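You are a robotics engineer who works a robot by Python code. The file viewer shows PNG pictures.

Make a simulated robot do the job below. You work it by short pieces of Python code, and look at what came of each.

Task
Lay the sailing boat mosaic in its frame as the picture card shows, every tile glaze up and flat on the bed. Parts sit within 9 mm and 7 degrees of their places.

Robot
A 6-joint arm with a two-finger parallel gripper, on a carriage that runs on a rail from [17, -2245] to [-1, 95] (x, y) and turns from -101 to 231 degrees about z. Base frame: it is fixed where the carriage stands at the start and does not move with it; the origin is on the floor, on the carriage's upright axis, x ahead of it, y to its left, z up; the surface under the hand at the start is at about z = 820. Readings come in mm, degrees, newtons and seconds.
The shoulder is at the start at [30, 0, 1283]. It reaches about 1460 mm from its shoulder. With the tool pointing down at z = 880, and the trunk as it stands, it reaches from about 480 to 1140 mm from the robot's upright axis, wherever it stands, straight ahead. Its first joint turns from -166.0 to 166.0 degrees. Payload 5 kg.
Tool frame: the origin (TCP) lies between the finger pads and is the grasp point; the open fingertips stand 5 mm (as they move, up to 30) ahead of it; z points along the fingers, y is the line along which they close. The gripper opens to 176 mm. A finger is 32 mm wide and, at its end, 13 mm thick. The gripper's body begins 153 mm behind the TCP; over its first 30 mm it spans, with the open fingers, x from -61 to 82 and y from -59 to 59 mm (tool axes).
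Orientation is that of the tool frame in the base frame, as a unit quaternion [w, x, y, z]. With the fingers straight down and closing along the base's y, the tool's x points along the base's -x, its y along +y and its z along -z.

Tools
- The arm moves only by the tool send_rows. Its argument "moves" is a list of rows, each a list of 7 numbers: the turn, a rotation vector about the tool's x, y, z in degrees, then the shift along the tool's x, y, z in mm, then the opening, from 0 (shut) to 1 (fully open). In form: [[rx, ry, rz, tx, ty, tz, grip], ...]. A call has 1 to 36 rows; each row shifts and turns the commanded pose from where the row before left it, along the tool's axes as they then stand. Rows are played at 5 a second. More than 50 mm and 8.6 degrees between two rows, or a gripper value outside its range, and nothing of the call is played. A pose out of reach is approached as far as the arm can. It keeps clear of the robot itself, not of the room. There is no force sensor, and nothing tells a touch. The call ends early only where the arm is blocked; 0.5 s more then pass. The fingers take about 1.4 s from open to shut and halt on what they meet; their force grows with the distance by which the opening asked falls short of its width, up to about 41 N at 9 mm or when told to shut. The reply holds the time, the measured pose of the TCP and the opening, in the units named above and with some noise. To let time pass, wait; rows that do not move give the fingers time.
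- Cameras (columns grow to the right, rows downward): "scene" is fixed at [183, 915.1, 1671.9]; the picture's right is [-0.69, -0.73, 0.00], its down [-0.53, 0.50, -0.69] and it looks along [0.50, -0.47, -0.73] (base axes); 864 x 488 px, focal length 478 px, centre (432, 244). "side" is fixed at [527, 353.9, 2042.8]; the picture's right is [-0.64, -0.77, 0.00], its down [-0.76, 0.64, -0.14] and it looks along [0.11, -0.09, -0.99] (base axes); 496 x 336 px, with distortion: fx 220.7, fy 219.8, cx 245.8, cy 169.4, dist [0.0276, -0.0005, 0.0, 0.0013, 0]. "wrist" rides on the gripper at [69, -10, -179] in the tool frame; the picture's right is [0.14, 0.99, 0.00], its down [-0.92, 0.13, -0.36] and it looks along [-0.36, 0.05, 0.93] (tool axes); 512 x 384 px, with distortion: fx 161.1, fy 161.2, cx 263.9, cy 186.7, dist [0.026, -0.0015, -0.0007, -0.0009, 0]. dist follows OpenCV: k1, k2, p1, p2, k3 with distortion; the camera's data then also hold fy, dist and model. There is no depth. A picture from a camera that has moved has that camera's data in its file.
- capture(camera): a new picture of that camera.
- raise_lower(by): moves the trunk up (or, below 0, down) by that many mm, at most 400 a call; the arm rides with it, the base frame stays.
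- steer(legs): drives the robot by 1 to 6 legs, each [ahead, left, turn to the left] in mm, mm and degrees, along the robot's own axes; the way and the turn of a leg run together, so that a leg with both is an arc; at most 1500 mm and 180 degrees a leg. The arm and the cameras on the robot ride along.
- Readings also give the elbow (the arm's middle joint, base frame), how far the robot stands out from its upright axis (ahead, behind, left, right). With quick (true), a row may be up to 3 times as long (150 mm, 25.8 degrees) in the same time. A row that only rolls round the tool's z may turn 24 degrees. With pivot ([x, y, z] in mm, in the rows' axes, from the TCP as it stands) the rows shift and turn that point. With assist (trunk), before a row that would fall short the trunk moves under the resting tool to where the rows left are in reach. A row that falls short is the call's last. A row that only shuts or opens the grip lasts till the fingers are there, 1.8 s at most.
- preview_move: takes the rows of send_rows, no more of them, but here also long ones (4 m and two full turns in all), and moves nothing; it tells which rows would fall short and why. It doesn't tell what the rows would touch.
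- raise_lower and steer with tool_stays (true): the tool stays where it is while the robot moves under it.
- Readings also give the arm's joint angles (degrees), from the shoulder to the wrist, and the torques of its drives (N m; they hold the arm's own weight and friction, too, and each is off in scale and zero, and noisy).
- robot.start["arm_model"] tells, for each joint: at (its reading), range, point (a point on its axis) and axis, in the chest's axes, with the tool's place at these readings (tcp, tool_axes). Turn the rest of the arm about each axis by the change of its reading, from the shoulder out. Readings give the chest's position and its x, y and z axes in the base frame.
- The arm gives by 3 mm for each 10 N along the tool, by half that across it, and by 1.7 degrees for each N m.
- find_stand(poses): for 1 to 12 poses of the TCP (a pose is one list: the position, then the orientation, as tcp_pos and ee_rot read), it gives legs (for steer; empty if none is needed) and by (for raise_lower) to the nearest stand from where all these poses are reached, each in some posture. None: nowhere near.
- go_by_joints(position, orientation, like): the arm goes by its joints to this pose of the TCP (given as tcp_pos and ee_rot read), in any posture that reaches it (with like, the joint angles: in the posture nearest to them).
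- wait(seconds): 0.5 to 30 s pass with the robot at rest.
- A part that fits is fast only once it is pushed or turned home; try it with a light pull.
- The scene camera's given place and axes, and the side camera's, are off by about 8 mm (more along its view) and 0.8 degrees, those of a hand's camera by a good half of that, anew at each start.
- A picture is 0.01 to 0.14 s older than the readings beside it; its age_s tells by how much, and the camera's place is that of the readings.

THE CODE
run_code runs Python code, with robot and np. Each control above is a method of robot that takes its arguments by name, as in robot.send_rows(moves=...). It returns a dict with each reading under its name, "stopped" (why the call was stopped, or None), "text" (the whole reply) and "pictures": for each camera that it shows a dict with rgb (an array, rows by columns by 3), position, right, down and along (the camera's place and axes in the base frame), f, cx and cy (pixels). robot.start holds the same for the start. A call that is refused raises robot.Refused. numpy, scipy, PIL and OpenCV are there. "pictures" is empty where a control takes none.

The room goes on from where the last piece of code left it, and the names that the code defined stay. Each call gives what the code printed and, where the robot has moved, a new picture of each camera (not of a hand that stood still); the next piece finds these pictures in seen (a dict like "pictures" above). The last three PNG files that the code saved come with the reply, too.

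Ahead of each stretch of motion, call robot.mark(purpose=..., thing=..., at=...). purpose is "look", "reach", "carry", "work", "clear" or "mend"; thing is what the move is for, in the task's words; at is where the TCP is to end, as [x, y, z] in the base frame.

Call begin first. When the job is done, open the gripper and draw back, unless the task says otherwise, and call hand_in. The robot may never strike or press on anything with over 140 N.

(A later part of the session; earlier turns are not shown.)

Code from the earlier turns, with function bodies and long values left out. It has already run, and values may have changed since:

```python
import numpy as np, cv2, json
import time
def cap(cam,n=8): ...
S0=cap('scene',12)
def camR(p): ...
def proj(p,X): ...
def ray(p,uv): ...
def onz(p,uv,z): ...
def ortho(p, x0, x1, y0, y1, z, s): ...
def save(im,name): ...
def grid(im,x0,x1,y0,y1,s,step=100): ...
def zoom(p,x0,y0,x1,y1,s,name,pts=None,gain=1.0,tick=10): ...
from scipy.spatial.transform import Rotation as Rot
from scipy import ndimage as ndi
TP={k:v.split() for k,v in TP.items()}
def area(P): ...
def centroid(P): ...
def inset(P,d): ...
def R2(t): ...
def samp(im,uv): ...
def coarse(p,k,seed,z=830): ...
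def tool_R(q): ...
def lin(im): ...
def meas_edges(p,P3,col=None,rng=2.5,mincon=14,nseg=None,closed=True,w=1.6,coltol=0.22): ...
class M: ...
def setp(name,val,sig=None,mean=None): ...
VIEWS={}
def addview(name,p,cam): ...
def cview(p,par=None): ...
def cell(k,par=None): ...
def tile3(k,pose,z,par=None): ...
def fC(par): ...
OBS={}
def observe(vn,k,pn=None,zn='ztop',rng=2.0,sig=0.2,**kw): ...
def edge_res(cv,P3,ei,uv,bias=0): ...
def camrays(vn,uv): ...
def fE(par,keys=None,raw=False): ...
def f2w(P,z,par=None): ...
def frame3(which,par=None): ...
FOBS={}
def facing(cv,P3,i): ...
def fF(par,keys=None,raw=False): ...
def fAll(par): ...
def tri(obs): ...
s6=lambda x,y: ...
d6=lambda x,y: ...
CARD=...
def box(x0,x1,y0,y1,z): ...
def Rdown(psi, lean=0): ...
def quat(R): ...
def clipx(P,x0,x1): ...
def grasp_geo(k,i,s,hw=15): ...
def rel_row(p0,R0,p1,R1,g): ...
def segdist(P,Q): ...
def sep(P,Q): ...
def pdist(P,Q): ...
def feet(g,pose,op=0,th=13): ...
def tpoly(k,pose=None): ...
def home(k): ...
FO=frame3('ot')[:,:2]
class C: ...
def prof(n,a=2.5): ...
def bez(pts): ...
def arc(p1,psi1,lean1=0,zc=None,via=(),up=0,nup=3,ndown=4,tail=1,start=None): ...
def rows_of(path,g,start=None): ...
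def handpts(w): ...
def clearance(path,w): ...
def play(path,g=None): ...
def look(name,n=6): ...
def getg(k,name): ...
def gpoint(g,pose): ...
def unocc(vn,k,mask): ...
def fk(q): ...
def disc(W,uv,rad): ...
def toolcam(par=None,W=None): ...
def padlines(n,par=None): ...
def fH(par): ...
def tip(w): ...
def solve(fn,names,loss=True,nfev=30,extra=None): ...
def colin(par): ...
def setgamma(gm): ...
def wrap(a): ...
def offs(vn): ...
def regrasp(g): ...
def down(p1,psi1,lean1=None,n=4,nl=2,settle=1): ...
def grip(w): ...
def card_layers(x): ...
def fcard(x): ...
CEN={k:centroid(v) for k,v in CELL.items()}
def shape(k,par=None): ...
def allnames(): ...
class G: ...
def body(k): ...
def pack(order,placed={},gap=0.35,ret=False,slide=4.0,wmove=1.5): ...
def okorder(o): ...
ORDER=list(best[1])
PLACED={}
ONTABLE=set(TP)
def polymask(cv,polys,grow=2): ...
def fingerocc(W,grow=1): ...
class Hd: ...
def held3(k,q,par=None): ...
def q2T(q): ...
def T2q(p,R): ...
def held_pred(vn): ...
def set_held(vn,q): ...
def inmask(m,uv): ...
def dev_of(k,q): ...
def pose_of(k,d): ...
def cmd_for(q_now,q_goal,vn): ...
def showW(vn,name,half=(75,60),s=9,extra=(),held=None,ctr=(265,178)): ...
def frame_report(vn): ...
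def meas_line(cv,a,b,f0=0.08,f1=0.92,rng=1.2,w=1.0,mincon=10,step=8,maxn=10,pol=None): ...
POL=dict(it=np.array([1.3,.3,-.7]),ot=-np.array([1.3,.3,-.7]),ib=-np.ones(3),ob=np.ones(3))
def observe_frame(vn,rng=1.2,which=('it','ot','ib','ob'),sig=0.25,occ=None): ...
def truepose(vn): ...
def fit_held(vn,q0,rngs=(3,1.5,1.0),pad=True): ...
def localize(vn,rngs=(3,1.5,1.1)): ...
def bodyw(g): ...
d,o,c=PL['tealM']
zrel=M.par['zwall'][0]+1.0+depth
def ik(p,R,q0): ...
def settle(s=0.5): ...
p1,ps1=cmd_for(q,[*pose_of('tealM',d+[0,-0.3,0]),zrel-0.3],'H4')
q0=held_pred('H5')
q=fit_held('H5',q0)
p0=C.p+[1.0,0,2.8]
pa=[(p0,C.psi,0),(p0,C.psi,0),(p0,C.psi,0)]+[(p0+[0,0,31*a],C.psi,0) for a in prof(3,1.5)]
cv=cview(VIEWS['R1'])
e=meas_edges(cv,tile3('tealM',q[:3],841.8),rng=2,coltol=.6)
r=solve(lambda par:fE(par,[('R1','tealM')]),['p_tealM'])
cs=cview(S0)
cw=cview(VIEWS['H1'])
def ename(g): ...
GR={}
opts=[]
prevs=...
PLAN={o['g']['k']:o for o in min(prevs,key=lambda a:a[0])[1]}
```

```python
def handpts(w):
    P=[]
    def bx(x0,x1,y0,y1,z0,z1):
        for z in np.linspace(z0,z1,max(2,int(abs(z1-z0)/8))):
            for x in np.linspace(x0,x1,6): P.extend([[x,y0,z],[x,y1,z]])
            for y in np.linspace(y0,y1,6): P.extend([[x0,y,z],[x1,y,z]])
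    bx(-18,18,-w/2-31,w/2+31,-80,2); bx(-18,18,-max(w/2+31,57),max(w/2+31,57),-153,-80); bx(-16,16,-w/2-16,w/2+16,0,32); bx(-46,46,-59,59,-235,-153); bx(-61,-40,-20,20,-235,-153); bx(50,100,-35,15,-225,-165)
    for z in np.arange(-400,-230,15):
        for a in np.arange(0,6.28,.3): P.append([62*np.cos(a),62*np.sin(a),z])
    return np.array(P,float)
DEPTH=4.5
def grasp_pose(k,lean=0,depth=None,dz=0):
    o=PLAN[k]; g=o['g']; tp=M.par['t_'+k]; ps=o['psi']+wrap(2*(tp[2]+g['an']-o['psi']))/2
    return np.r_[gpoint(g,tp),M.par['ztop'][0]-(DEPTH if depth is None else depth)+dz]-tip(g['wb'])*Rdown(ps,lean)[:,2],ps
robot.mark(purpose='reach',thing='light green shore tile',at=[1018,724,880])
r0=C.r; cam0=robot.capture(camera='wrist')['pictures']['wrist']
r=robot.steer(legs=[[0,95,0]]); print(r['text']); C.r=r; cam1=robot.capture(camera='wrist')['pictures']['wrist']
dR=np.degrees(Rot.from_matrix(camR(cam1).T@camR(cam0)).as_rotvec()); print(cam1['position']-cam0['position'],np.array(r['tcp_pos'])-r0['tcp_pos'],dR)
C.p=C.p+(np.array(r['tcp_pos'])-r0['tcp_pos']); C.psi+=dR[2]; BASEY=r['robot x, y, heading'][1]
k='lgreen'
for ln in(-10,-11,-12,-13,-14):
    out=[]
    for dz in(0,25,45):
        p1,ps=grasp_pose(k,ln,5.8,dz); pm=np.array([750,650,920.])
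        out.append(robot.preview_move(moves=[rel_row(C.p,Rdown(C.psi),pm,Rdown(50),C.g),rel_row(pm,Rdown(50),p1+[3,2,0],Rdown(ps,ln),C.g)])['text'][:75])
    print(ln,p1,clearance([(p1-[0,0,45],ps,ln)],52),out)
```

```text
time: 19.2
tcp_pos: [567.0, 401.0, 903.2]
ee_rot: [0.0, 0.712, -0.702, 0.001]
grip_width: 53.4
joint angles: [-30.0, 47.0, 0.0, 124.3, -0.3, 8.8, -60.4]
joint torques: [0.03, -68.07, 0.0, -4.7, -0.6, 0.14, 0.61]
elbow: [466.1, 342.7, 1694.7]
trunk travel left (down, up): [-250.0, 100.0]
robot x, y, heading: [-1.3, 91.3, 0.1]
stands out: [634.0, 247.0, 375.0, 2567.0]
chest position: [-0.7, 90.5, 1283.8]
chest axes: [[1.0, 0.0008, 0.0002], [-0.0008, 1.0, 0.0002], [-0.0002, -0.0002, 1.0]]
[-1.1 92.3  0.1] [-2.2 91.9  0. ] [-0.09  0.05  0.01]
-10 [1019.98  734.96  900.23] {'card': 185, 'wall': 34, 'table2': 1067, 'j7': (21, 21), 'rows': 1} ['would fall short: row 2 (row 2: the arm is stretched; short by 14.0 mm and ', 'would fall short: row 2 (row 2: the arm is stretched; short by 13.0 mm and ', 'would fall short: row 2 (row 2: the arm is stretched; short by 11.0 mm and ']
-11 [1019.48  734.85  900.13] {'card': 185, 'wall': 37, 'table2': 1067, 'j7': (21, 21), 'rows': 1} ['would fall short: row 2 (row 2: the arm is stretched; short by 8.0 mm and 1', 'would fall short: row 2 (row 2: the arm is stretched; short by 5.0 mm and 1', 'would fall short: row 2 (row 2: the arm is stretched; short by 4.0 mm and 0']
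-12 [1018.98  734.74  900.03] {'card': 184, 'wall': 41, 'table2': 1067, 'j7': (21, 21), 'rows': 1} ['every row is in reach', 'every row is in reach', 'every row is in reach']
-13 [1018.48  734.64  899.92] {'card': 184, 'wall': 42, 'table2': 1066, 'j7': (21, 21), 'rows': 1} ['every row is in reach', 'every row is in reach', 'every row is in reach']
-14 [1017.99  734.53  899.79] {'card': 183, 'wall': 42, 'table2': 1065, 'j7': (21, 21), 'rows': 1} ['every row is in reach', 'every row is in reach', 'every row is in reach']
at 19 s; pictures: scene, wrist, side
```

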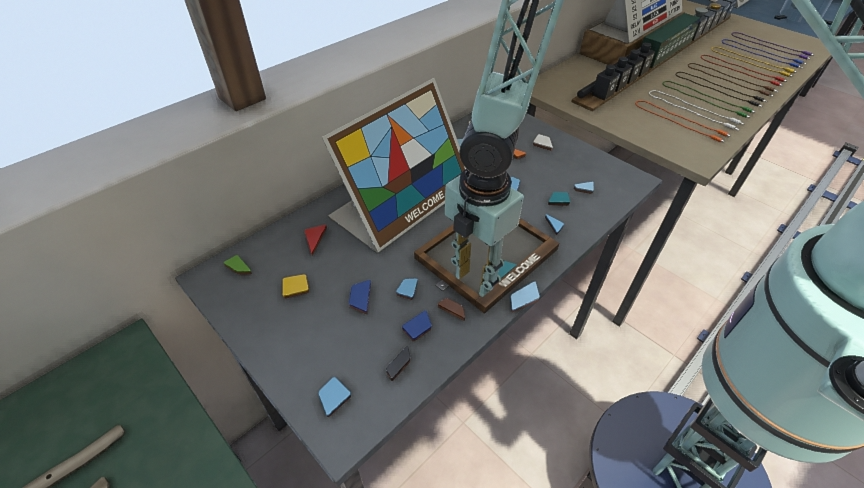

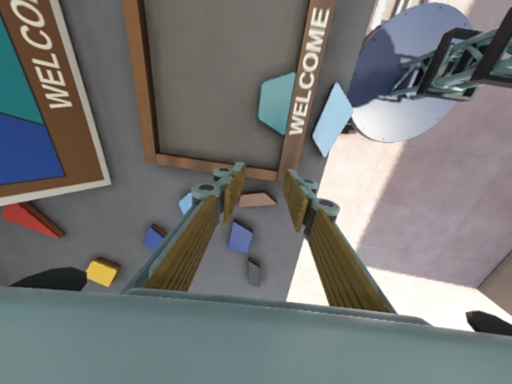

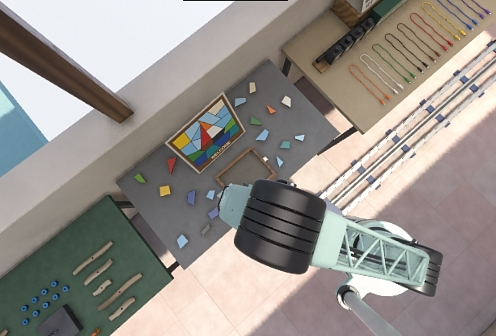

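```python
look('R2'); localize('R2')
def reach(k,thing,op=16,lean=0,depth=None,via=(),zc=None,hover=26,go=True,**kw):
    g=PLAN[k]['g']; p1,ps=grasp_pose(k,lean,depth,hover); p1=p1-C.off
    pa=arc(p1,ps,lean,zc=zc or max(C.p[2],p1[2])+12,via=via,**kw); pa.append(pa[-1])
    w=g['wb']+op; gs=np.full(len(pa),w/176); gs[:min(3,len(pa)//3)]=C.g
    if abs(w-C.g*176)<3.2: gs[:]=C.g
    cl=clearance(pa,max(w,C.g*176)); print(cl,'at the grasp',clearance([(p1-[0,0,hover],ps,lean)],w))
    if not go: return pa
    assert min(cl['card'],cl['wall'])>8
    robot.mark(purpose='reach',thing=thing,at=(p1-[0,0,hover]).round().tolist())
    play(pa,gs); C.thing=thing; C.k=k; C.depth=DEPTH if depth is None else depth
    vn='A_'+k; look(vn); aim(vn,k); return vn
def aim(vn,k):
    old=M.par['t_'+k].copy(); localize(vn)
    keys=[a for a in OBS if (a[0]==vn or a[1]==k) and OBS[a][0][0]=='t']; kf=[a for a in FOBS if a[0]==vn]
    r=solve(lambda par:np.concatenate([fE(par,keys)]+([fF(par,kf)] if kf else [])),['n_'+vn,'t_'+k],nfev=6)
    print('tile moved by',M.par['t_'+k]-old,'res',fE(M.par,[(vn,k)],raw=True)[0].round(1),'off',offs(vn)[:2])
    cv=cview(VIEWS[vn]); P=tile3(k,M.par['t_'+k],M.par['ztop'][0]); c=np.round(proj(cv,P).mean(0)).astype(int)
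    zoom(VIEWS[vn],c[0]-60,c[1]-45,c[0]+60,c[1]+45,7,'a.png',[proj(cv,P)]+[proj(cv,np.c_[F,np.full(4,M.par['ztop'][0])]) for F in feet(PLAN[k]['g'],M.par['t_'+k])],gain=1.25)
C.off=np.array([0.5,-1.5,0.])
reach('lgreen','light green shore tile',lean=-13.5,depth=5.8,via=[(700,640)],zc=915)
```

```text
R2: 86 pts rms 1.14 n [ 1.27 -0.48  0.33  0.06 -0.04  0.04] off [ 2.68 -2.54 -1.19] 0.23 tilt [ 0.02 -0.07]
{'card': 113, 'wall': 42, 'table2': 744, 'j7': (-59, 21), 'rows': 17} at the grasp {'card': 185, 'wall': 42, 'table2': 1067, 'j7': (21, 21), 'rows': 1}
t 23.2 cmd [1017.74  736.08  880.86] psi 12.3 err [ 1.86  2.02 -2.16] rot [-0.07 -0.14  0.21] grip 53.4 (asked 53.0) tq [-1.68, -108.18, 0.09, -19.22, -0.68, -0.4, 0.56]
A_lgreen: 38 pts rms 1.20 n [ 0.23 -0.87 -1.02  0.06  0.38  0.06] off [ 1.66  1.33 -1.51] 0.49 tilt [0.2  0.02]
tile moved by [-0.43  0.1  -0.12] res [ 0.4  0.6  0.  -0.  -0.1  0.  -0.2 -0.1 -0.2 -0.4 -0.  -0.1 -0.2 -0.1  0.2 -0.3 -0.  -0.1 -0.3 -0.1] off (array([ 1.39,  1.56, -1.65]), np.float64(0.5470747757087793))
at 23 s; pictures: scene, wrist, side, a.png
```

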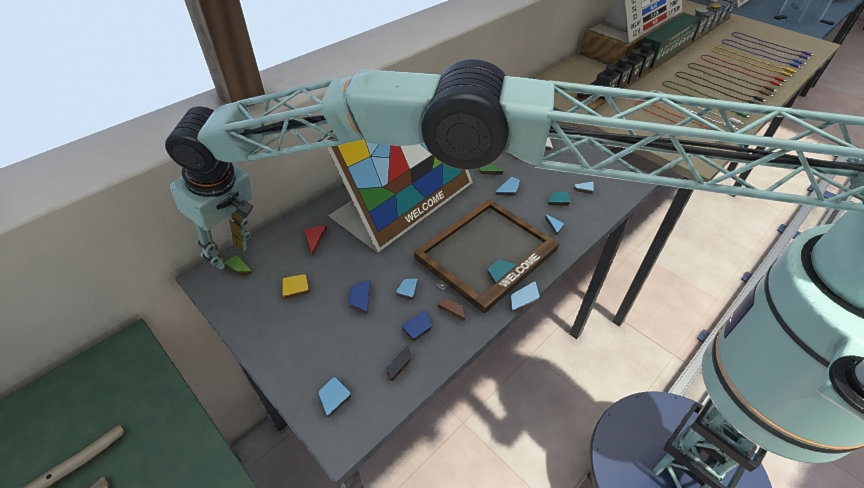

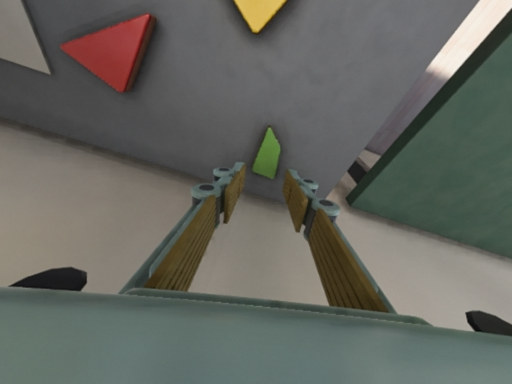

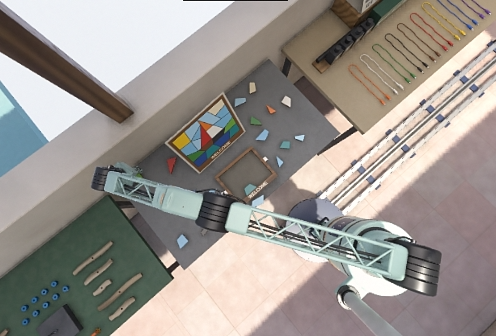

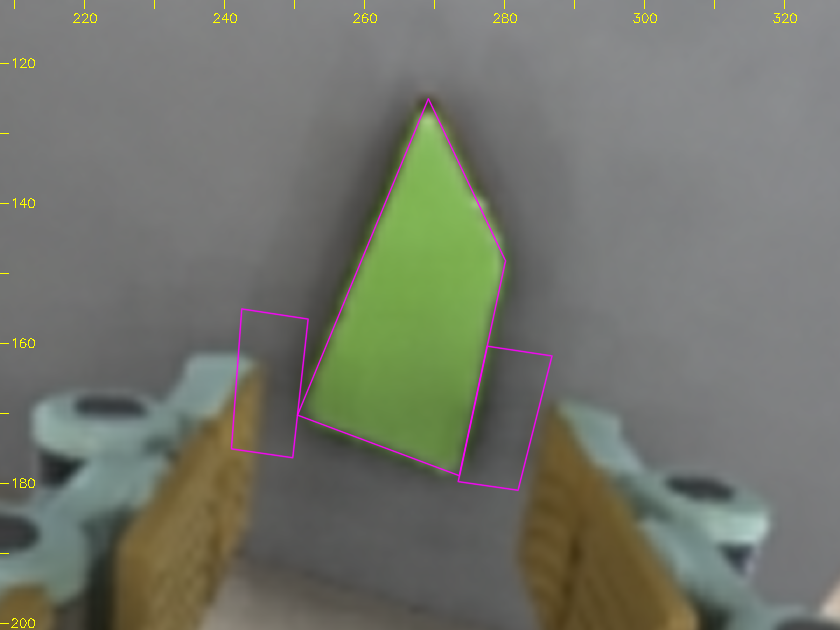

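```python
for key in [a for a in OBS if OBS[a][0][0]=='p']: del OBS[key]
def tipz(vn):
    p,R,_=truepose(vn); return (p+tip(VIEWS[vn]['w'])*R[:,2])[2]
def take(k,squeeze=4.0,dzb=0.0):
    g=PLAN[k]['g']; vn='A_'+k; dp,dps,_=offs(vn); p1,ps=grasp_pose(k,C.lean,C.depth); p1=p1-dp+[0,0,dzb]
    robot.mark(purpose='reach',thing=C.thing,at=p1.round().tolist())
    play(down(p1,ps-dps,n=4,nl=2)); vn='B_'+k; look(vn); localize(vn,(2,1.1))
    p,R,pst=truepose(vn); want,psw=grasp_pose(k,C.lean,C.depth); e=p-want
    print('at the grasp: error (tool axes)',e@R,'yaw',round(wrap(pst-psw),2),'depth',round(C.depth-e[2],2))
    if abs(e[2])>1.3 or abs((e@R)[0])>3.5:
        print('correcting'); play(down(C.p-e,C.psi,n=1,nl=1)); look(vn); localize(vn,(2,1.1)); p,R,pst=truepose(vn); print('depth',round(C.depth-(p-want)[2],2))
    close(k,squeeze)
def close(k,squeeze=4.0):
    g=PLAN[k]['g']; r=grip(g['wb']-1-squeeze); print('width model',round(g['wb'],2),'read',r['grip_width'])
    Hd.k=None; ONTABLE.discard(k); vn='G_'+k; W=look(vn); setp('n_'+vn,M.par['n_B_'+k],[.7,.7,.7,.13,.13,.15])
    Hd.k=k; Hd.g=g; q=fit_held(vn,np.r_[M.par['t_'+k],M.par['ztop'][0],0,0]); set_held(vn,q); Hd.q=q; Hd.vn=vn
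    print('shifted by',q[:3]-M.par['t_'+k],Hd.info,'depth',round(M.par['ztop'][0]-tipz(vn),2))
    cv=cview(W); zoom(W,205,125,325,225,7,'a.png',[proj(cv,held3(k,q))]+list(Hd.pts),gain=1.25)
t=time.time(); r=solve(fAll,allnames(),nfev=4); print(time.time()-t,r.std(),[(n,M.par[n]) for n in('c_wrist','ztop','zwall','zbed','ztab','frs','fr','n_A_lgreen')],M.par['scale'].round(4).tolist(),M.par['inset'],offs('A_lgreen'))
take('lgreen',5)
```

```text
1.367419719696045 0.9471323378252692 [('c_wrist', array([ 0.94,  1.4 ,  3.52, -0.26, -0.39, -0.13])), ('ztop', array([831.7])), ('zwall', array([841.91])), ('zbed', array([829.69])), ('ztab', array([819.35])), ('frs', array([241.87, 181.64,  15.78,  15.36,  15.41,  27.56])), ('fr', array([639.5 , 279.27, -89.66])), ('n_A_lgreen', array([ 0.45, -0.07, -0.3 , -0.04,  0.18,  0.01]))] [0.9925] [0.39] (array([ 2.86,  1.26, -1.58]), np.float64(0.3261761091402491), array([ 0.13, -0.03, -0.  ]))
t 24.4 cmd [1016.41  733.2   856.47] psi 11.7 err [ 1.59  1.2  -2.77] rot [-0.12 -0.13  0.2 ] grip 53.4 (asked 53.0) tq [0.5, -109.43, 0.07, -19.59, -0.68, -0.48, 0.18]
B_lgreen: 34 pts rms 0.68 n [-0.19 -0.9  -0.61  0.08  0.08  0.  ] off [ 3.06  0.4  -3.06] 0.35 tilt [-0.    0.03]
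at the grasp: error (tool axes) [ 0.32 -0.92  1.44] yaw 0.02 depth 7.28
correcting
t 25.3 cmd [1016.19  734.1   857.95] psi 11.7 err [ 1.31  0.9  -2.15] rot [-0.12 -0.13  0.2 ] grip 53.4 (asked 53.0) tq [-1.65, -107.86, -0.12, -19.84, -0.85, -0.53, 0.29]
B_lgreen: 39 pts rms 0.69 n [-0.84 -1.29  0.11  0.06  0.19 -0.1 ] off [ 2.28  0.25 -2.66] 0.42 tilt [ 0.06 -0.04]
depth 5.41
t 26.0 cmd [1016.19  734.1   857.95] psi 11.7 err [ 1.21  0.9  -1.75] rot [-0.12 -0.13  0.2 ] grip 35.0 (asked 29.6) tq [-0.44, -109.25, 0.22, -19.84, -0.62, -0.22, 0.29]
width model 35.65 read 35.0
shifted by [-0.43 -0.44  0.24] held 14 pts, edges [-0.01, -0.04, 0.1, -0.22] rms 0.19 sd [0.19 0.12 0.24] pad [-0.03 -0.15] depth 5.13
at 26 s; pictures: scene, wrist, side, a.png
```

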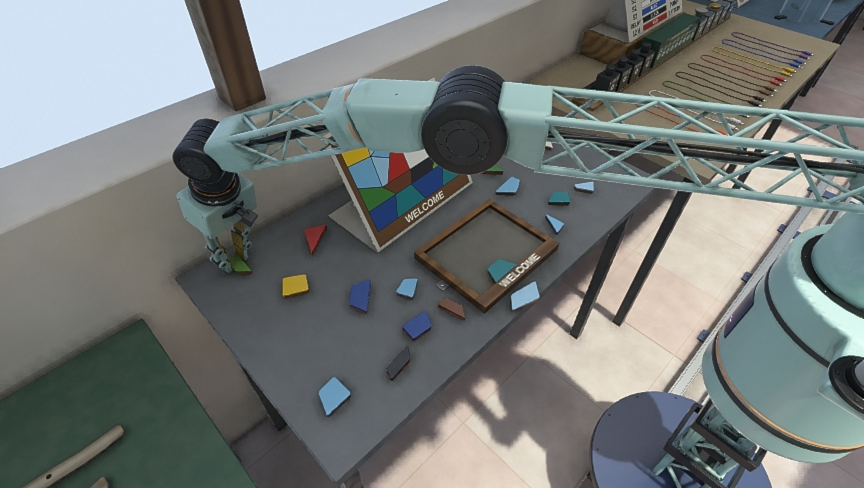

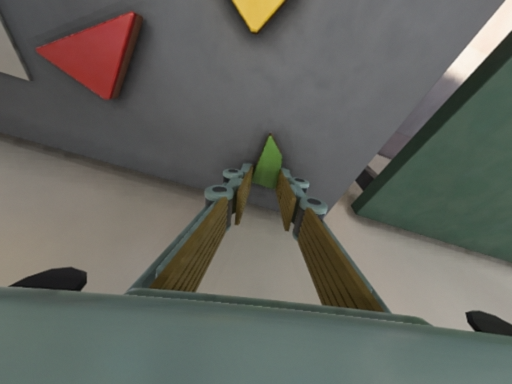

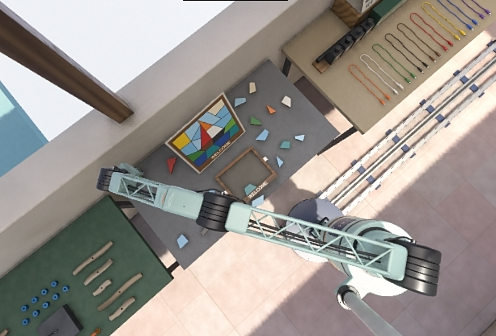

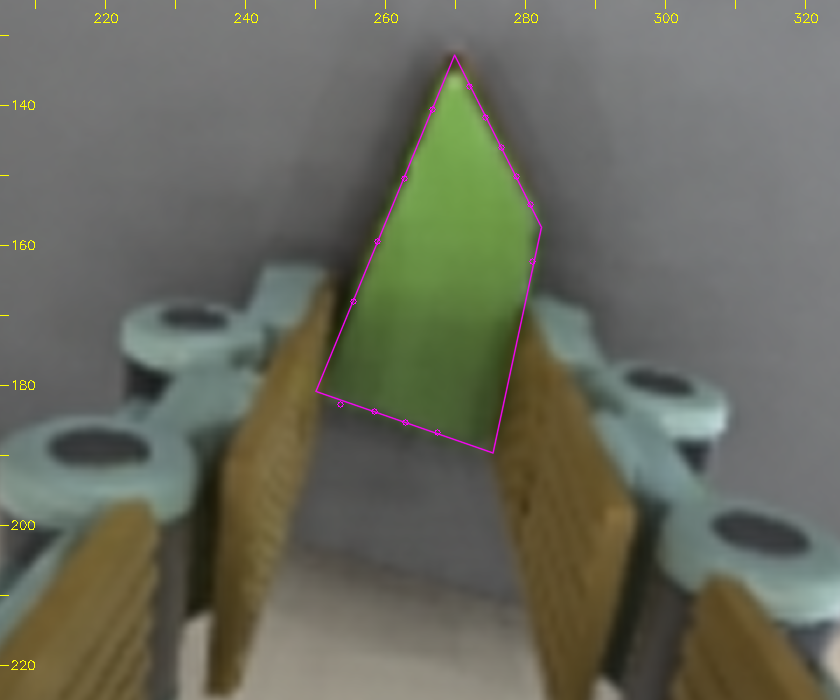

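```python
ZC=844.0   # model fingertip height at which the tips touch the rim
def ppoly(k,d): return body(k)@R2(d[2]/30).T+CEN[k]*G.sc+d[:2]
def release_z(k,devs,w,clear=0.8):
    """lowest height of the tile's top at which the fingertips stay clear"""
    z=841.9+0.9; fr=M.par['fr']; Rt_=Hd.R.T
    for d in devs:
        pose=pose_of(k,d); a,Ra=q2T([*pose,0,0,0]); R=Ra@Rt_; p=a-R@Hd.p
        pts=np.array([(x,sg*(w/2+y),tip(w)) for x in np.linspace(-16,16,9) for y in np.linspace(0,19,8) for sg in(-1,1)])@R.T+p
        uv=(pts[:,:2]-fr[:2])@R2(np.radians(fr[2]))
        ob=(abs(uv[:,0])>G.W/2-2)|(abs(uv[:,1])>G.H/2-2)
        for j,dj in PLACED.items():
            P=ppoly(j,dj).astype(np.float32); ob|=np.array([cv2.pointPolygonTest(P,(float(u),float(v)),True)>-2 for u,v in uv])
        z=max(z,(np.where(ob,ZC+clear,829.7+2.2+0.8)-pts[:,2]).max())
    return z
def gaps(k,d):
    P=ppoly(k,d); o={j:round(float(pdist(P,ppoly(j,dj))),1) for j,dj in PLACED.items() if j!=k}; o={j:v for j,v in o.items() if v<7}
    for n,v in(('L',P[:,0].min()+G.W/2),('R',G.W/2-P[:,0].max()),('B',P[:,1].min()+G.H/2),('T',G.H/2-P[:,1].max())):
        if v<7:o[n]=round(float(v),1)
    return o
def targets(k):
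    f,PL=pack(ORDER,PLACED,ret=True); d,o,c=PL[k]; Hd.d=d.copy(); Hd.e=d+[*o,0]
    print('entry clearances',{j:round(float(PL[j][2]),1) for j in ORDER if j not in PLACED})
    pushed={j:(PL[j][0]-PLACED[j]).round(1).tolist() for j in PLACED if abs(PL[j][0]-PLACED[j]).max()>0.15}
    print('final',Hd.d,gaps(k,Hd.d),'entry',Hd.e,gaps(k,Hd.e),'pushes',pushed)
def see_held(vn,name='a.png'):
    k=Hd.k; look(vn); localize(vn); q0=held_pred(vn); q=fit_held(vn,q0); Hd.q=q; Hd.vn=vn
    d=dev_of(k,q); print('slip',q[:3]-q0[:3],Hd.info); set_held(vn,q)
    print('dev',d,'gaps',gaps(k,d),'top z',round(q[3],2),'release z',round(Hd.z,2),'tilt',q[4:])
    showW(vn,name,half=(60,50),s=7,held=q,extra=[tile3(j,M.par['p_'+j],841.8) for j in PLACED]); return d
def carry(via=(),rise=44,up=1,go=True):
    k=Hd.k; targets(k); w=C.r['grip_width']; Hd.z=release_z(k,[Hd.d,Hd.e],w); print('release z',Hd.z)
    zh=max(841.9+12.3+5.5,ZC+4+(Hd.z-ZC))
    p1,ps1=cmd_for(Hd.q,[*pose_of(k,Hd.e),zh],Hd.vn); p1=p1+offs(Hd.vn)[0]-C.offF
    ps1=PLAN[k]['psi2']+wrap(ps1-PLAN[k]['psi2'])
    pa=arc(p1,ps1,C.lean,zc=C.p[2]+rise,via=via,up=up,nup=4,ndown=5); pa.append(pa[-1]); cl=clearance(pa,w); print(cl)
    if not go: return pa
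    assert min(cl['card'],cl['wall'])>8 and max(map(abs,cl['j7']))<165
    robot.mark(purpose='carry',thing=C.thing,at=(p1-[0,0,zh-Hd.z]).round().tolist())
    play(pa); see_held('H_'+k)
def step(d,z,n,nl,tag,bias=(0,0,0)):
    k=Hd.k; p1,ps1=cmd_for(Hd.q,[*pose_of(k,d),z],Hd.vn); p1=p1+bias; print('step',p1-C.p,round(ps1-C.psi,2)); o0=offs(Hd.vn)[0]
    robot.mark(purpose='carry',thing=C.thing,at=p1.round().tolist())
    play(down(p1,ps1,n=n,nl=nl)); dd=see_held(tag+'_'+k); print('missed by',dd-d,round(Hd.q[3]-z,2)); return dd
C.offF=np.array([0.5,-2,-0.3])
carry(via=[(690,690)])
```

```text
entry clearances {'lgreen': 2.8, 'yellow': 2.8, 'navyL': 2.2, 'cream': 2.8, 'skyR': 2.8, 'tealR': 2.2, 'skyTL': 2.8, 'navyM': 2.2, 'black': 2.8, 'skypar': 2.8, 'dgreen': 2.8, 'brown': 2.8, 'skypent': 2.2, 'white': 2.8, 'skyL': 2.5, 'orange': 2.8, 'red': 2.8, 'skytri': 2.8, 'skyslim': 2.2}
final [ 1.05  2.   -0.  ] {'R': 0.3} entry [-1.4  2.   0. ] {'R': 2.8} pushes {}
release z 849.9492245003684
{'card': 96, 'wall': 46, 'table2': 543, 'j7': (21, 85), 'rows': 22}
t 30.9 cmd [608.64 180.22 883.84] psi -76.2 err [ 4.06 -1.72  0.36] rot [ 0.1  -0.14  0.12] grip 35.0 (asked 29.6) tq [-1.69, -69.55, 1.2, -1.74, -0.18, 1.05, 0.17]
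H_lgreen: 44 pts rms 1.10 n [ 0.79  0.15 -1.6   0.09  0.04 -0.17] off [ 4.87 -0.11  1.7 ] 0.30 tilt [0.14 0.06]
slip [ 0.11 -0.49  0.04] held 15 pts, edges [-0.24, -0.36, -0.27, -0.72] rms 0.27 sd [0.12 0.14 0.25] pad [-0.03 -0.2 ]
dev [-2.86  6.48 -0.04] gaps {'R': 4.2} top z 861.76 release z 849.95 tilt [0.21 0.11]
at 31 s; pictures: scene, wrist, side, a.png
```

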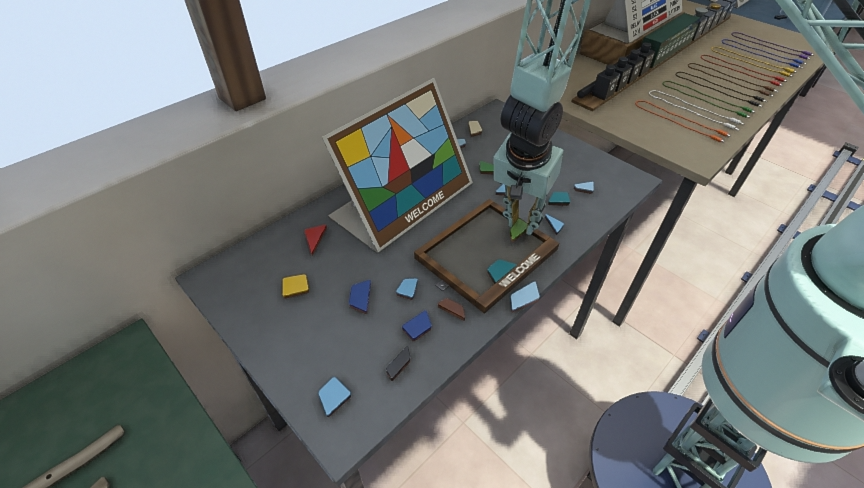

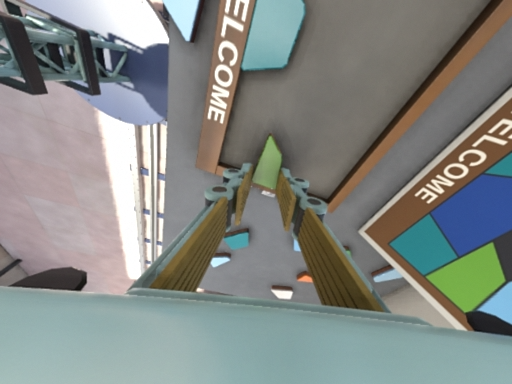

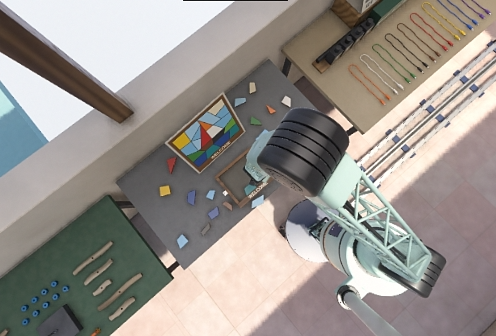

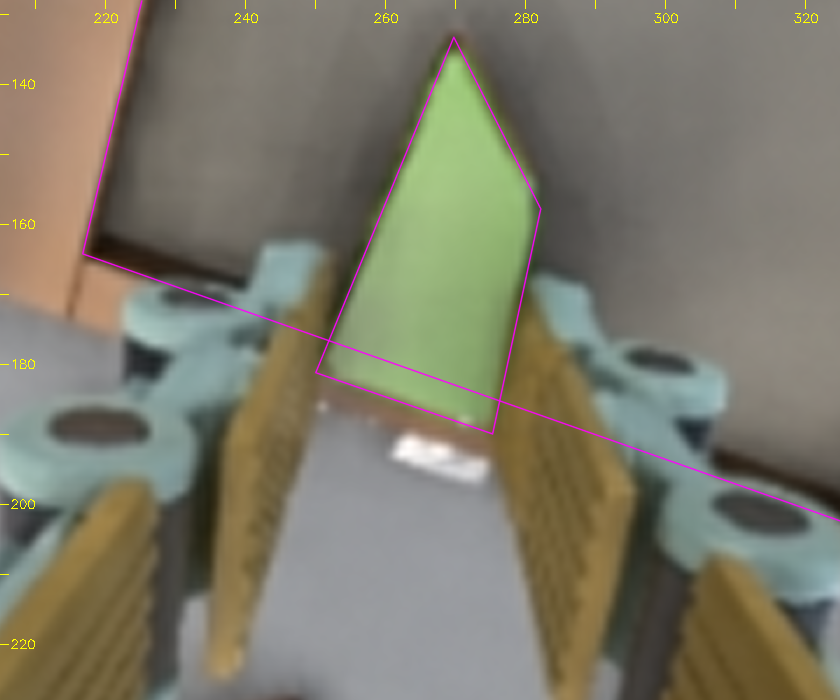

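```python
dd=step(Hd.e,Hd.z+0.4,3,2,'I')
frame_report(Hd.vn)
```

```text
step [ -4.46  -1.49 -11.42] 0.07
t 31.8 cmd [604.18 178.73 872.43] psi -76.1 err [ 2.82 -1.23 -2.43] rot [-0.35  0.23  0.15] grip 35.0 (asked 29.6) tq [-0.98, -71.7, 0.04, -0.89, -0.11, 1.02, 0.28]
I_lgreen: 42 pts rms 1.26 n [ 0.11  0.86 -1.8   0.05 -0.07 -0.19] off [ 5.   -0.5  -0.85] 0.17 tilt [-0.32  0.58]
slip [-0.07  0.03  0.02] held 15 pts, edges [-0.25, -0.3, -0.24, -0.55] rms 0.15 sd [0.12 0.13 0.24] pad [-0.09 -0.22]
dev [-1.07  2.16 -0.06] gaps {'R': 2.4} top z 847.69 release z 849.95 tilt [-0.24  0.63]
missed by [ 0.33  0.16 -0.06] -2.66
('I_lgreen', 'ot') {1: [0.2, -0.2, -0.2, -0.4, -0.4, -0.5], 3: [-0.0, -0.1, 0.1, 0.1, 0.1, 0.1, 0.1]}
('I_lgreen', 'it') {1: [0.2, 0.2, 0.1, 0.1], 3: [-0.3, -0.2, -0.3, -0.3, -0.3, -0.3, -0.2, -0.1]}
('I_lgreen', 'ib') {3: [0.1, 0.1, 0.1, 0.1, 0.1, 0.1, 0.1, 0.1, 0.1]}
at 32 s; pictures: scene, wrist, side, a.png
```

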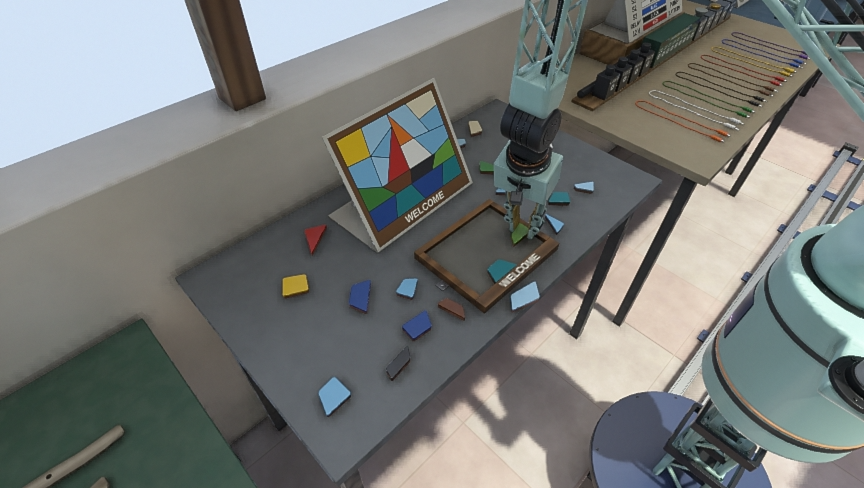

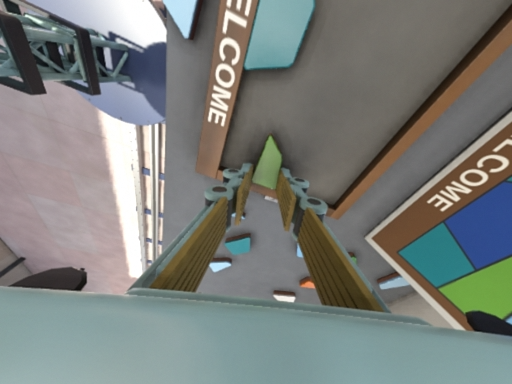

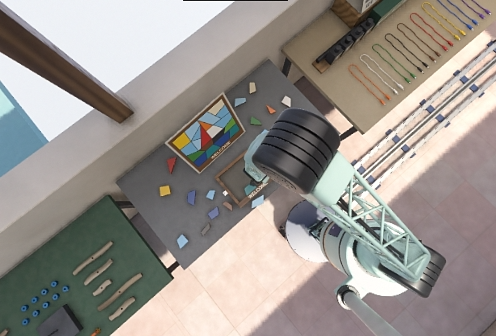

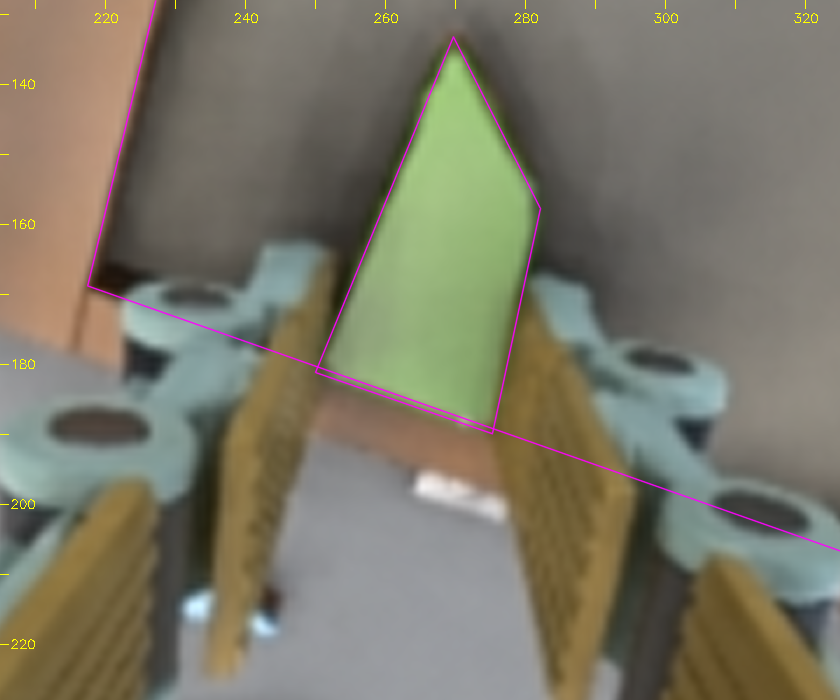

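```python
def tilebias():
    rr=fE(M.par,[a for a in OBS if OBS[a][0][0]=='t'],raw=True); ks=[a for a in OBS if OBS[a][0][0]=='t']; B={}
    for k in TP:
        v=[a for a,(vn,k2) in zip(rr,ks) if k2==k and VIEWS[vn]['cam']=='wrist']; v=np.concatenate(v) if v else np.zeros(0)
        if len(v)<15: v=np.concatenate([a for a,(vn,k2) in zip(rr,ks) if k2==k and VIEWS[vn]['cam']!='side'])
        B[k]=float(np.median(v))
    return B
TB=tilebias(); print({k:round(v,2) for k,v in TB.items()})
def fE(par,keys=None,raw=False):
    keys=list(OBS) if keys is None else keys; cv={}; sh={}; out=[]
    for vn,k in keys:
        pn,zn,ei,uv,sg=OBS[vn,k]
        if vn not in cv: cv[vn]=cview(VIEWS[vn],par)
        if (k,pn,zn) not in sh: sh[k,pn,zn]=tile3(k,par[pn],par[zn][0],par)
        r=edge_res(cv[vn],sh[k,pn,zn],ei,camrays(vn,uv),par['b_'+VIEWS[vn]['cam']][0])
        out.append(r if raw else (r-TB[k])/sg)
    return out if raw else np.concatenate(out+[np.zeros(0)])
def observe_frame(vn,rng=1.2,which=('it','ot','ib','ob'),sig=0.25,occ=None):
    cv=cview(VIEWS[vn]); near=VIEWS[vn]['cam']=='wrist' and vn not in('W0',)
    for wh in which:
        P3=frame3(wh); ei=[];uv=[];br=[]
        FOBS.pop((vn,wh),None)
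        for i in range(4):
            fc=facing(cv,P3,i)*(1 if wh[0]=='o' else -1)
            a,b=P3[i],P3[(i+1)%4]
            top=frame3(wh[0]+'t'); bot=frame3(wh[0]+'b')
            e=top[(i+1)%4]-top[i]; wpx=abs(fc)*(12 if wh[0]=='i' else 22)*cv['f']/max(np.dot(top[i]+e/2-cv['position'],cv['R'][2]),100)
            if wh[1]=='b' and (fc<0 or wpx<2.6): continue
            if wh[1]=='t' and fc>0 and 0.5<wpx<1.8: continue
            rs=[(0.03,0.2),(0.8,0.97)] if i==1 and wh[1]=='t' and not(near and rng<1.6) else ([(0.03,0.42),(0.58,0.97)] if wh[0]=='o' and i in(0,2) else [(0.025,0.975)])
            for f0,f1 in rs:
              for o in meas_line(cv,a,b,f0,f1,rng=rng,pol=POL[wh],step=6,maxn=int(2+20*(f1-f0))):
                if occ is not None and (occ(o[0]) or occ(o[5]).any()): continue
                ei.append(i);uv.append(o[0]);br.append(o[2])
        if len(ei): FOBS[vn,wh]=(np.array(ei),np.array(uv),np.array(br),sig)
def observe_placed(vn,k,mk,rng):
    observe(vn,k,'p_'+k,'zpl',rng=rng,coltol=0.6,sig=0.22); unocc(vn,k,mk)
    if (vn,k) not in OBS: return
    pn,zn,ei,uv,sg=OBS[vn,k]; cv=cview(VIEWS[vn]); fr=M.par['fr']
    U=(onz(cv,uv,841.8)[:,:2]-fr[:2])@R2(np.radians(fr[2])); ok=(abs(U[:,0])<G.W/2-4.5)&(abs(U[:,1])<G.H/2-4.5)
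    for j in PLACED:
        if j!=k: P=ppoly(j,PLACED[j]).astype(np.float32); ok&=np.array([cv2.pointPolygonTest(P,(float(a),float(b)),True)<-4.5 for a,b in U])
    if ok.sum()<2: del OBS[vn,k]
    else: OBS[vn,k]=(pn,zn,ei[ok],uv[ok],sg[ok])
PSIG={}
def localize(vn,rngs=(3,1.5,1.1),update=True):
    W=VIEWS[vn]; setp('n_'+vn,np.zeros(6),[.9,.9,.9,.13,.13,.15]); fm=fingerocc(W,2)
    for k in PLACED: setp('p_'+k,pose_of(k,PLACED[k]),PSIG.get(k,[.3,.3,.4]))
    for rng in rngs:
        cv=cview(W); mk=fm.copy()
        if Hd.k: P=held3(Hd.k,held_pred(vn)); mk|=polymask(cv,[np.vstack([P,P-[0,0,12]])],3)
        mt=mk|polymask(cv,[CARD,np.vstack([frame3('ot'),frame3('ob')])],2)
        for k in ONTABLE:
            if k!=Hd.k and np.linalg.norm(M.par['t_'+k][:2]-W['cmd'][0][:2])<420: observe(vn,k,rng=rng); unocc(vn,k,mt)
        near=np.linalg.norm(M.par['fr'][:2]-W['cmd'][0][:2])<200
        if near:
            for k in PLACED: observe_placed(vn,k,mk,rng)
        mp=polymask(cv,[tile3(k,M.par['p_'+k],z) for k in PLACED for z in(841.8,829.7)],4)|mk
        observe_frame(vn,rng,which=('ot','ob'),occ=lambda u:inmask(mk,u),sig=0.2); observe_frame(vn,rng,which=('it','ib'),occ=lambda u:inmask(mp,u),sig=0.2)
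        ke=[a for a in OBS if a[0]==vn]; kf=[a for a in FOBS if a[0]==vn]; pk=[a[1] for a in ke if OBS[a][0][0]=='p']
        fn=lambda par:np.concatenate([fE(par,ke)]+([fF(par,kf)] if kf else []))
        r=solve(fn,['n_'+vn]+['p_'+k for k in pk],nfev=6)
    o=offs(vn); print(f"{vn}: {len(r)} pts rms {r.std():.2f} n {M.par['n_'+vn]} off {o[0]} {o[1]:.2f} tilt {o[2][:2]}")
    W['pts']=[u for a in ke for u in OBS[a][3]]+[u for a in kf for u in FOBS[a][1]]; ch={}
    for k in pk:
        d=dev_of(k,M.par['p_'+k])
        if abs(d-PLACED[k]).max()>0.25: ch[k]=(d-PLACED[k]).round(1).tolist()
        if update: PLACED[k]=d; PSIG.pop(k,None)
        del OBS[vn,k]
    if ch: print('  laid tiles changed',ch)
def remeasure(vn):
    localize(vn); q=fit_held(vn,held_pred(vn)); Hd.q=q; Hd.vn=vn; set_held(vn,q); d=dev_of(Hd.k,q); print('dev',d,gaps(Hd.k,d),q[3])
remeasure('I_lgreen'); print(M.sd); frame_report('I_lgreen')
zoom(VIEWS['I_lgreen'],150,0,512,310,3.6,'a.png',VIEWS['I_lgreen']['pts'],gain=1.2)
```

```text
{'yellow': 0.17, 'skyTL': 0.19, 'skytri': 0.02, 'skyslim': 0.05, 'skyL': 0.03, 'red': 0.06, 'orange': 0.08, 'white': 0.05, 'skypar': 0.06, 'cream': 0.22, 'skyR': 0.09, 'skypent': 0.13, 'lgreen': -0.06, 'dgreen': -0.09, 'brown': -0.15, 'black': -0.18, 'navyL': -0.05, 'tealM': -0.17, 'navyM': -0.2, 'tealR': -0.12}
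I_lgreen: 87 pts rms 0.93 n [ 0.42  1.05 -2.    0.06 -0.16 -0.22] off [ 4.99 -0.53 -0.59] 0.15 tilt [-0.35  0.67]
dev [-1.05  2.16 -0.07] {'R': 2.4} 847.9350781575943
{'n_I_lgreen': array([0.34, 0.31, 0.19, 0.06, 0.07, 0.05]), 'p_tealM': array([0.12, 0.23, 0.26])}
('I_lgreen', 'ot') {1: [0.2, -0.1, -0.2, -0.0, -0.0, -0.2, -0.3, -0.1, -0.3, -0.2, -0.5, -0.1], 2: [-0.1], 3: [0.0, -0.2, -0.1, -0.1, -0.1, 0.1, 0.1, 0.1, 0.1, 0.1, 0.1, 0.1, -0.1, -0.0, 0.1]}
('I_lgreen', 'it') {1: [0.2, 0.2, 0.2, 0.3, 0.2, 0.3, 0.1, 0.3], 3: [-0.2, -0.3, -0.2, -0.1, -0.2, -0.3, -0.2, -0.2, -0.3, -0.2, -0.1, -0.2, -0.3, -0.1, -0.1, -0.1]}
('I_lgreen', 'ib') {3: [0.1, 0.1, 0.1, 0.1, 0.1, 0.1, 0.1, 0.1, 0.1, 0.1, 0.1, 0.1, 0.2, 0.2, 0.1, 0.2, 0.2, 0.2]}
at 32 s; pictures: a.png
```

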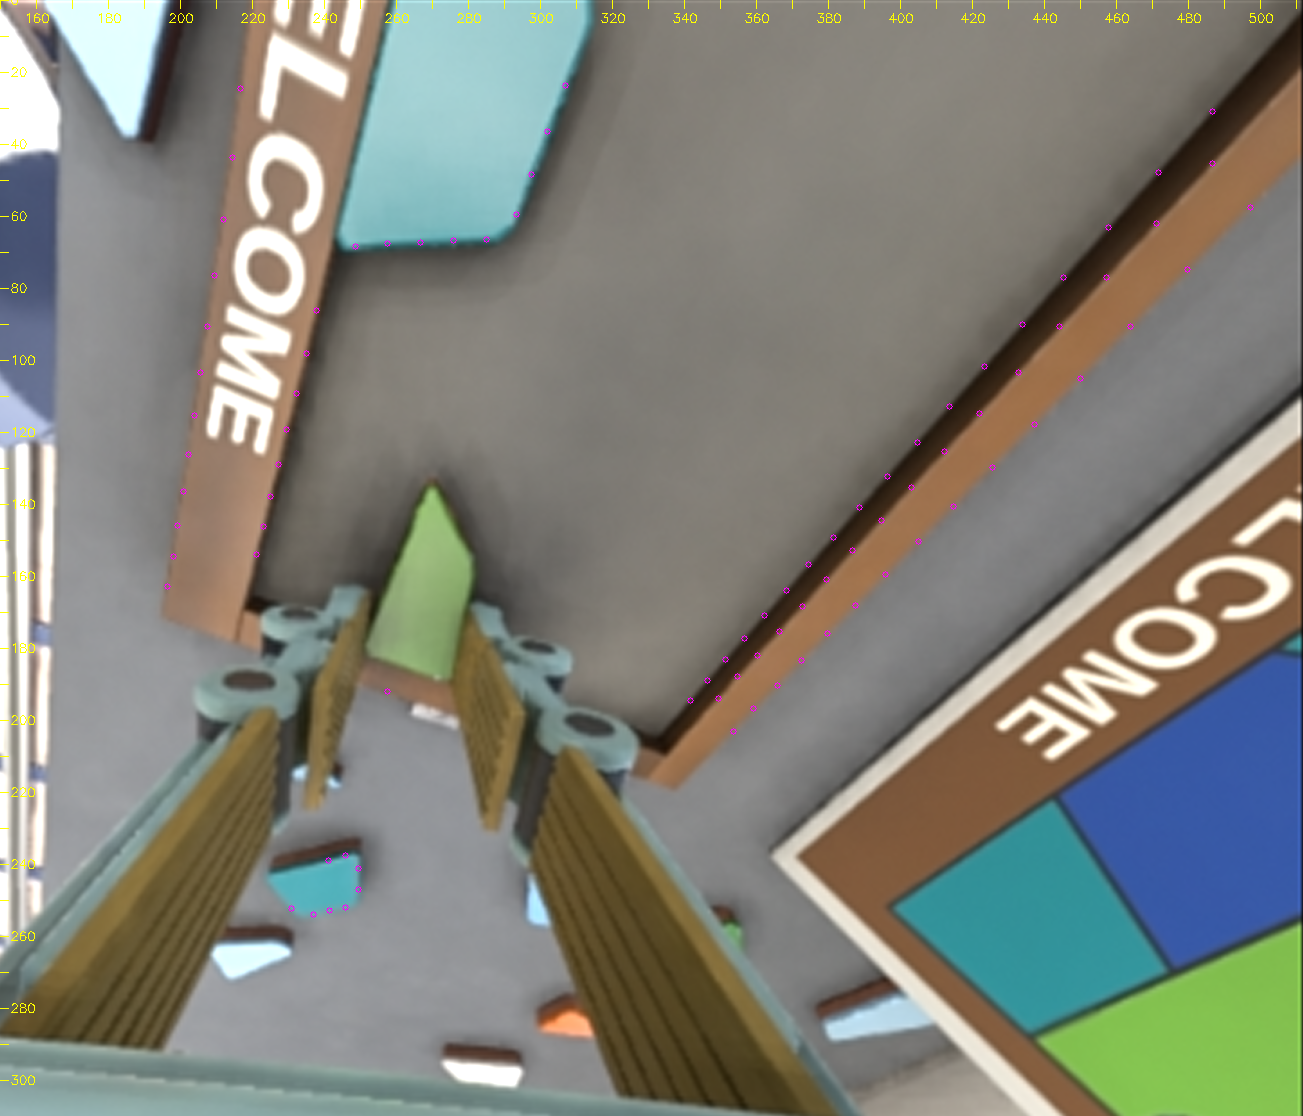

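```python
dd=step(Hd.d+[0.4,0,0],Hd.q[3]+0.3,2,2,'J')
```

```text
step [-0.12 -2.5   0.3 ] 0.13
t 33.1 cmd [604.06 176.23 872.73] psi -76.0 err [ 3.64 -0.83 -1.33] rot [-0.08  0.02  0.06] grip 35.0 (asked 29.6) tq [1.47, -70.31, -0.17, -2.31, 0.51, 1.65, 0.09]
J_lgreen: 87 pts rms 1.05 n [ 1.41 -0.43 -0.48  0.08 -0.24 -0.24] off [ 4.18 -0.02 -0.53] 0.09 tilt [-0.25  0.41]
  laid tiles changed {'tealM': [0.1, -0.2, 0.3]}
slip [-0.   -0.04 -0.05] held 15 pts, edges [-0.27, -0.3, -0.24, -0.55] rms 0.17 sd [0.12 0.13 0.24] pad [-0.11 -0.17]
dev [ 0.98  1.18 -0.06] gaps {'R': 0.4} top z 848.32 release z 849.95 tilt [-0.18  0.46]
missed by [-0.47 -0.82 -0.06] 0.08
at 33 s; pictures: scene, wrist, side, a.png
```

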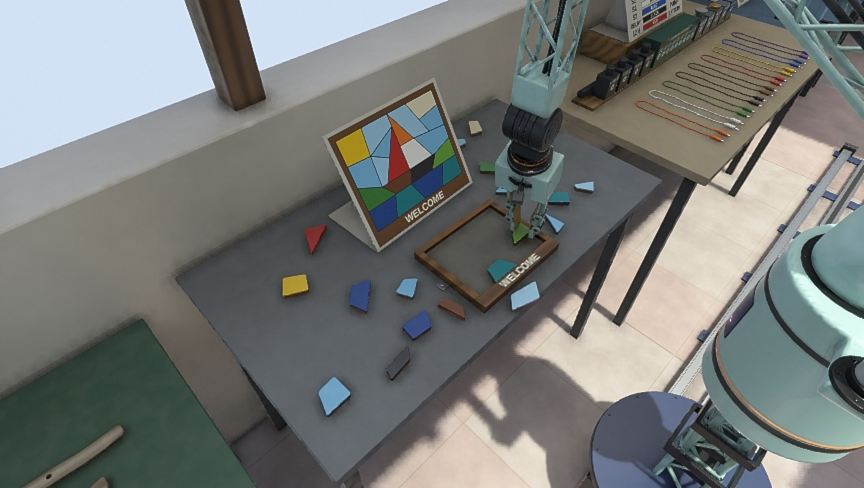

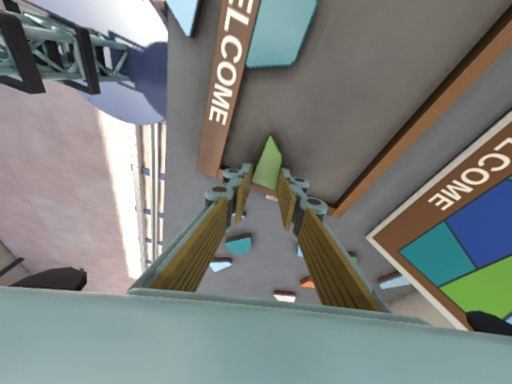

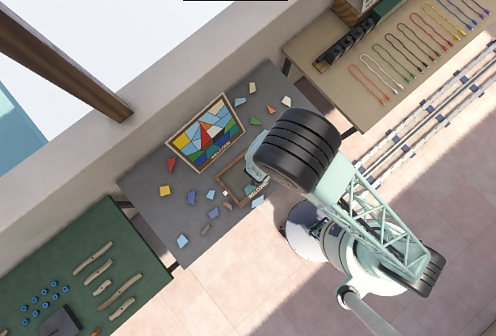

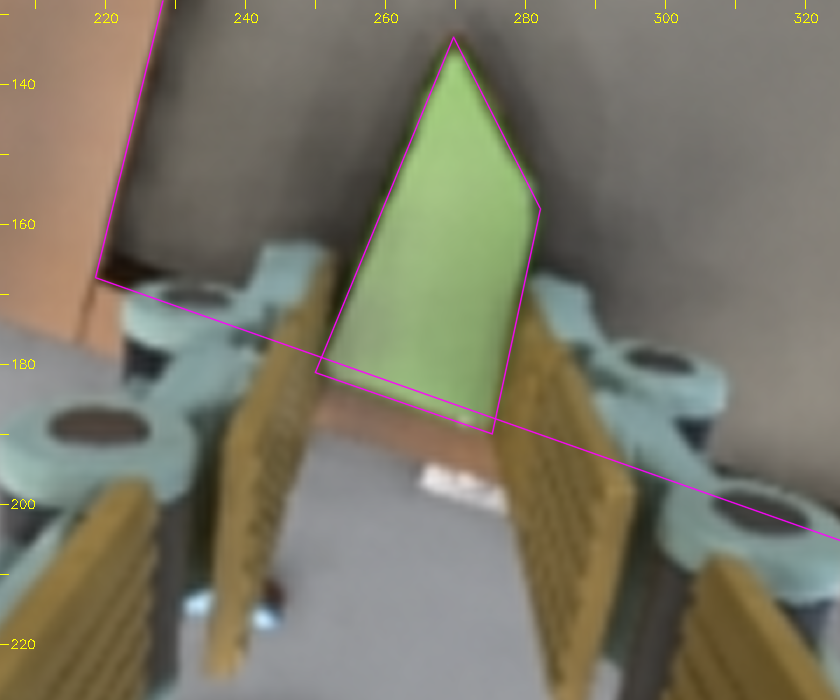

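```python
def release(corr=None,op=12,lift=28):
    k=Hd.k; q=Hd.q.copy(); w=C.r['grip_width']
    if corr is not None:
        dv=R2(np.radians(M.par['fr'][2]))@np.array(corr,float); robot.mark(purpose='carry',thing=C.thing,at=(C.p+[*dv,0]).round().tolist())
        play([(C.p+[*dv,0],C.psi,C.lean)]); q[:2]+=dv
    robot.mark(purpose='clear',thing=C.thing,at=(C.p+[0,0,lift]).round().tolist())
    pa=[(C.p.copy(),C.psi,C.lean)]+[(C.p+[0,0,lift*a],C.psi,C.lean) for a in prof(3,1.5)]; pa.append(pa[-1])
    play(pa,(w+op)/176)
    Hd.k=None; PLACED[k]=dev_of(k,q); PSIG[k]=[1.0,1.0,1.5]; vn='R_'+k; look(vn); localize(vn)
    print(k,'lies at',PLACED[k],gaps(k,PLACED[k]),'sd',M.sd.get('p_'+k))
    showW(vn,'b.png',half=(70,55),s=7,extra=[tile3(j,M.par['p_'+j],841.8) for j in PLACED],ctr=(265,168))
release([0,0.7])
C.off=np.array([2.5,0,-1.]); reach('yellow','yellow sun tile',via=[(680,560)])
```

```text
t 33.4 cmd [604.76 176.24 872.73] psi -76.0 err [ 2.84 -0.84 -1.33] rot [-0.1   0.18  0.04] grip 35.0 (asked 29.6) tq [1.14, -68.56, 0.83, -1.07, -0.17, 1.91, 0.29]
t 35.9 cmd [604.76 176.24 900.73] psi -76.0 err [ 3.44  0.56 -0.93] rot [ 0.01 -0.05  0.07] grip 46.9 (asked 47.0) tq [-1.13, -68.83, -0.47, -2.09, -0.43, 1.06, 0.17]
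R_lgreen: 107 pts rms 0.81 n [ 0.19 -0.26 -0.83 -0.05 -0.08 -0.11] off [ 4.    0.44 -0.13] 0.18 tilt [-0.16  0.14]
  laid tiles changed {'lgreen': [0.3, -1.5, -0.5]}
lgreen lies at [ 1.23  0.43 -0.52] {'R': -0.2} sd [0.15 0.3  0.3 ]
{'card': 75, 'wall': 148, 'table2': 540, 'j7': (-29, 84), 'rows': 22} at the grasp {'card': 125, 'wall': 148, 'table2': 993, 'j7': (-29, -29), 'rows': 1}
t 40.5 cmd [869.96 685.34 884.29] psi 64.2 err [ 0.84 -1.14  0.01] rot [0.04 0.16 0.17] grip 66.6 (asked 66.9) tq [0.29, -102.75, -0.26, -15.46, -0.16, 0.45, 0.52]
A_yellow: 67 pts rms 0.93 n [-1.1  -0.82  0.07  0.01 -0.01  0.09] off [ 3.21 -0.54 -0.41] 0.20 tilt [0.03 0.25]
tile moved by [-0.1  -0.07  0.13] res [ 0.2  0.3  0.   0.1 -0.   0.   0.1  0.2  0.1  0.   0.1  0.3  0.2  0.1  0.  -0.2 -0.1  0.1  0.2 -0. ] off (array([ 3.17, -0.55, -0.44]), np.float64(0.20334464272272612))
at 40 s; pictures: scene, wrist, side, b.png, a.png
```

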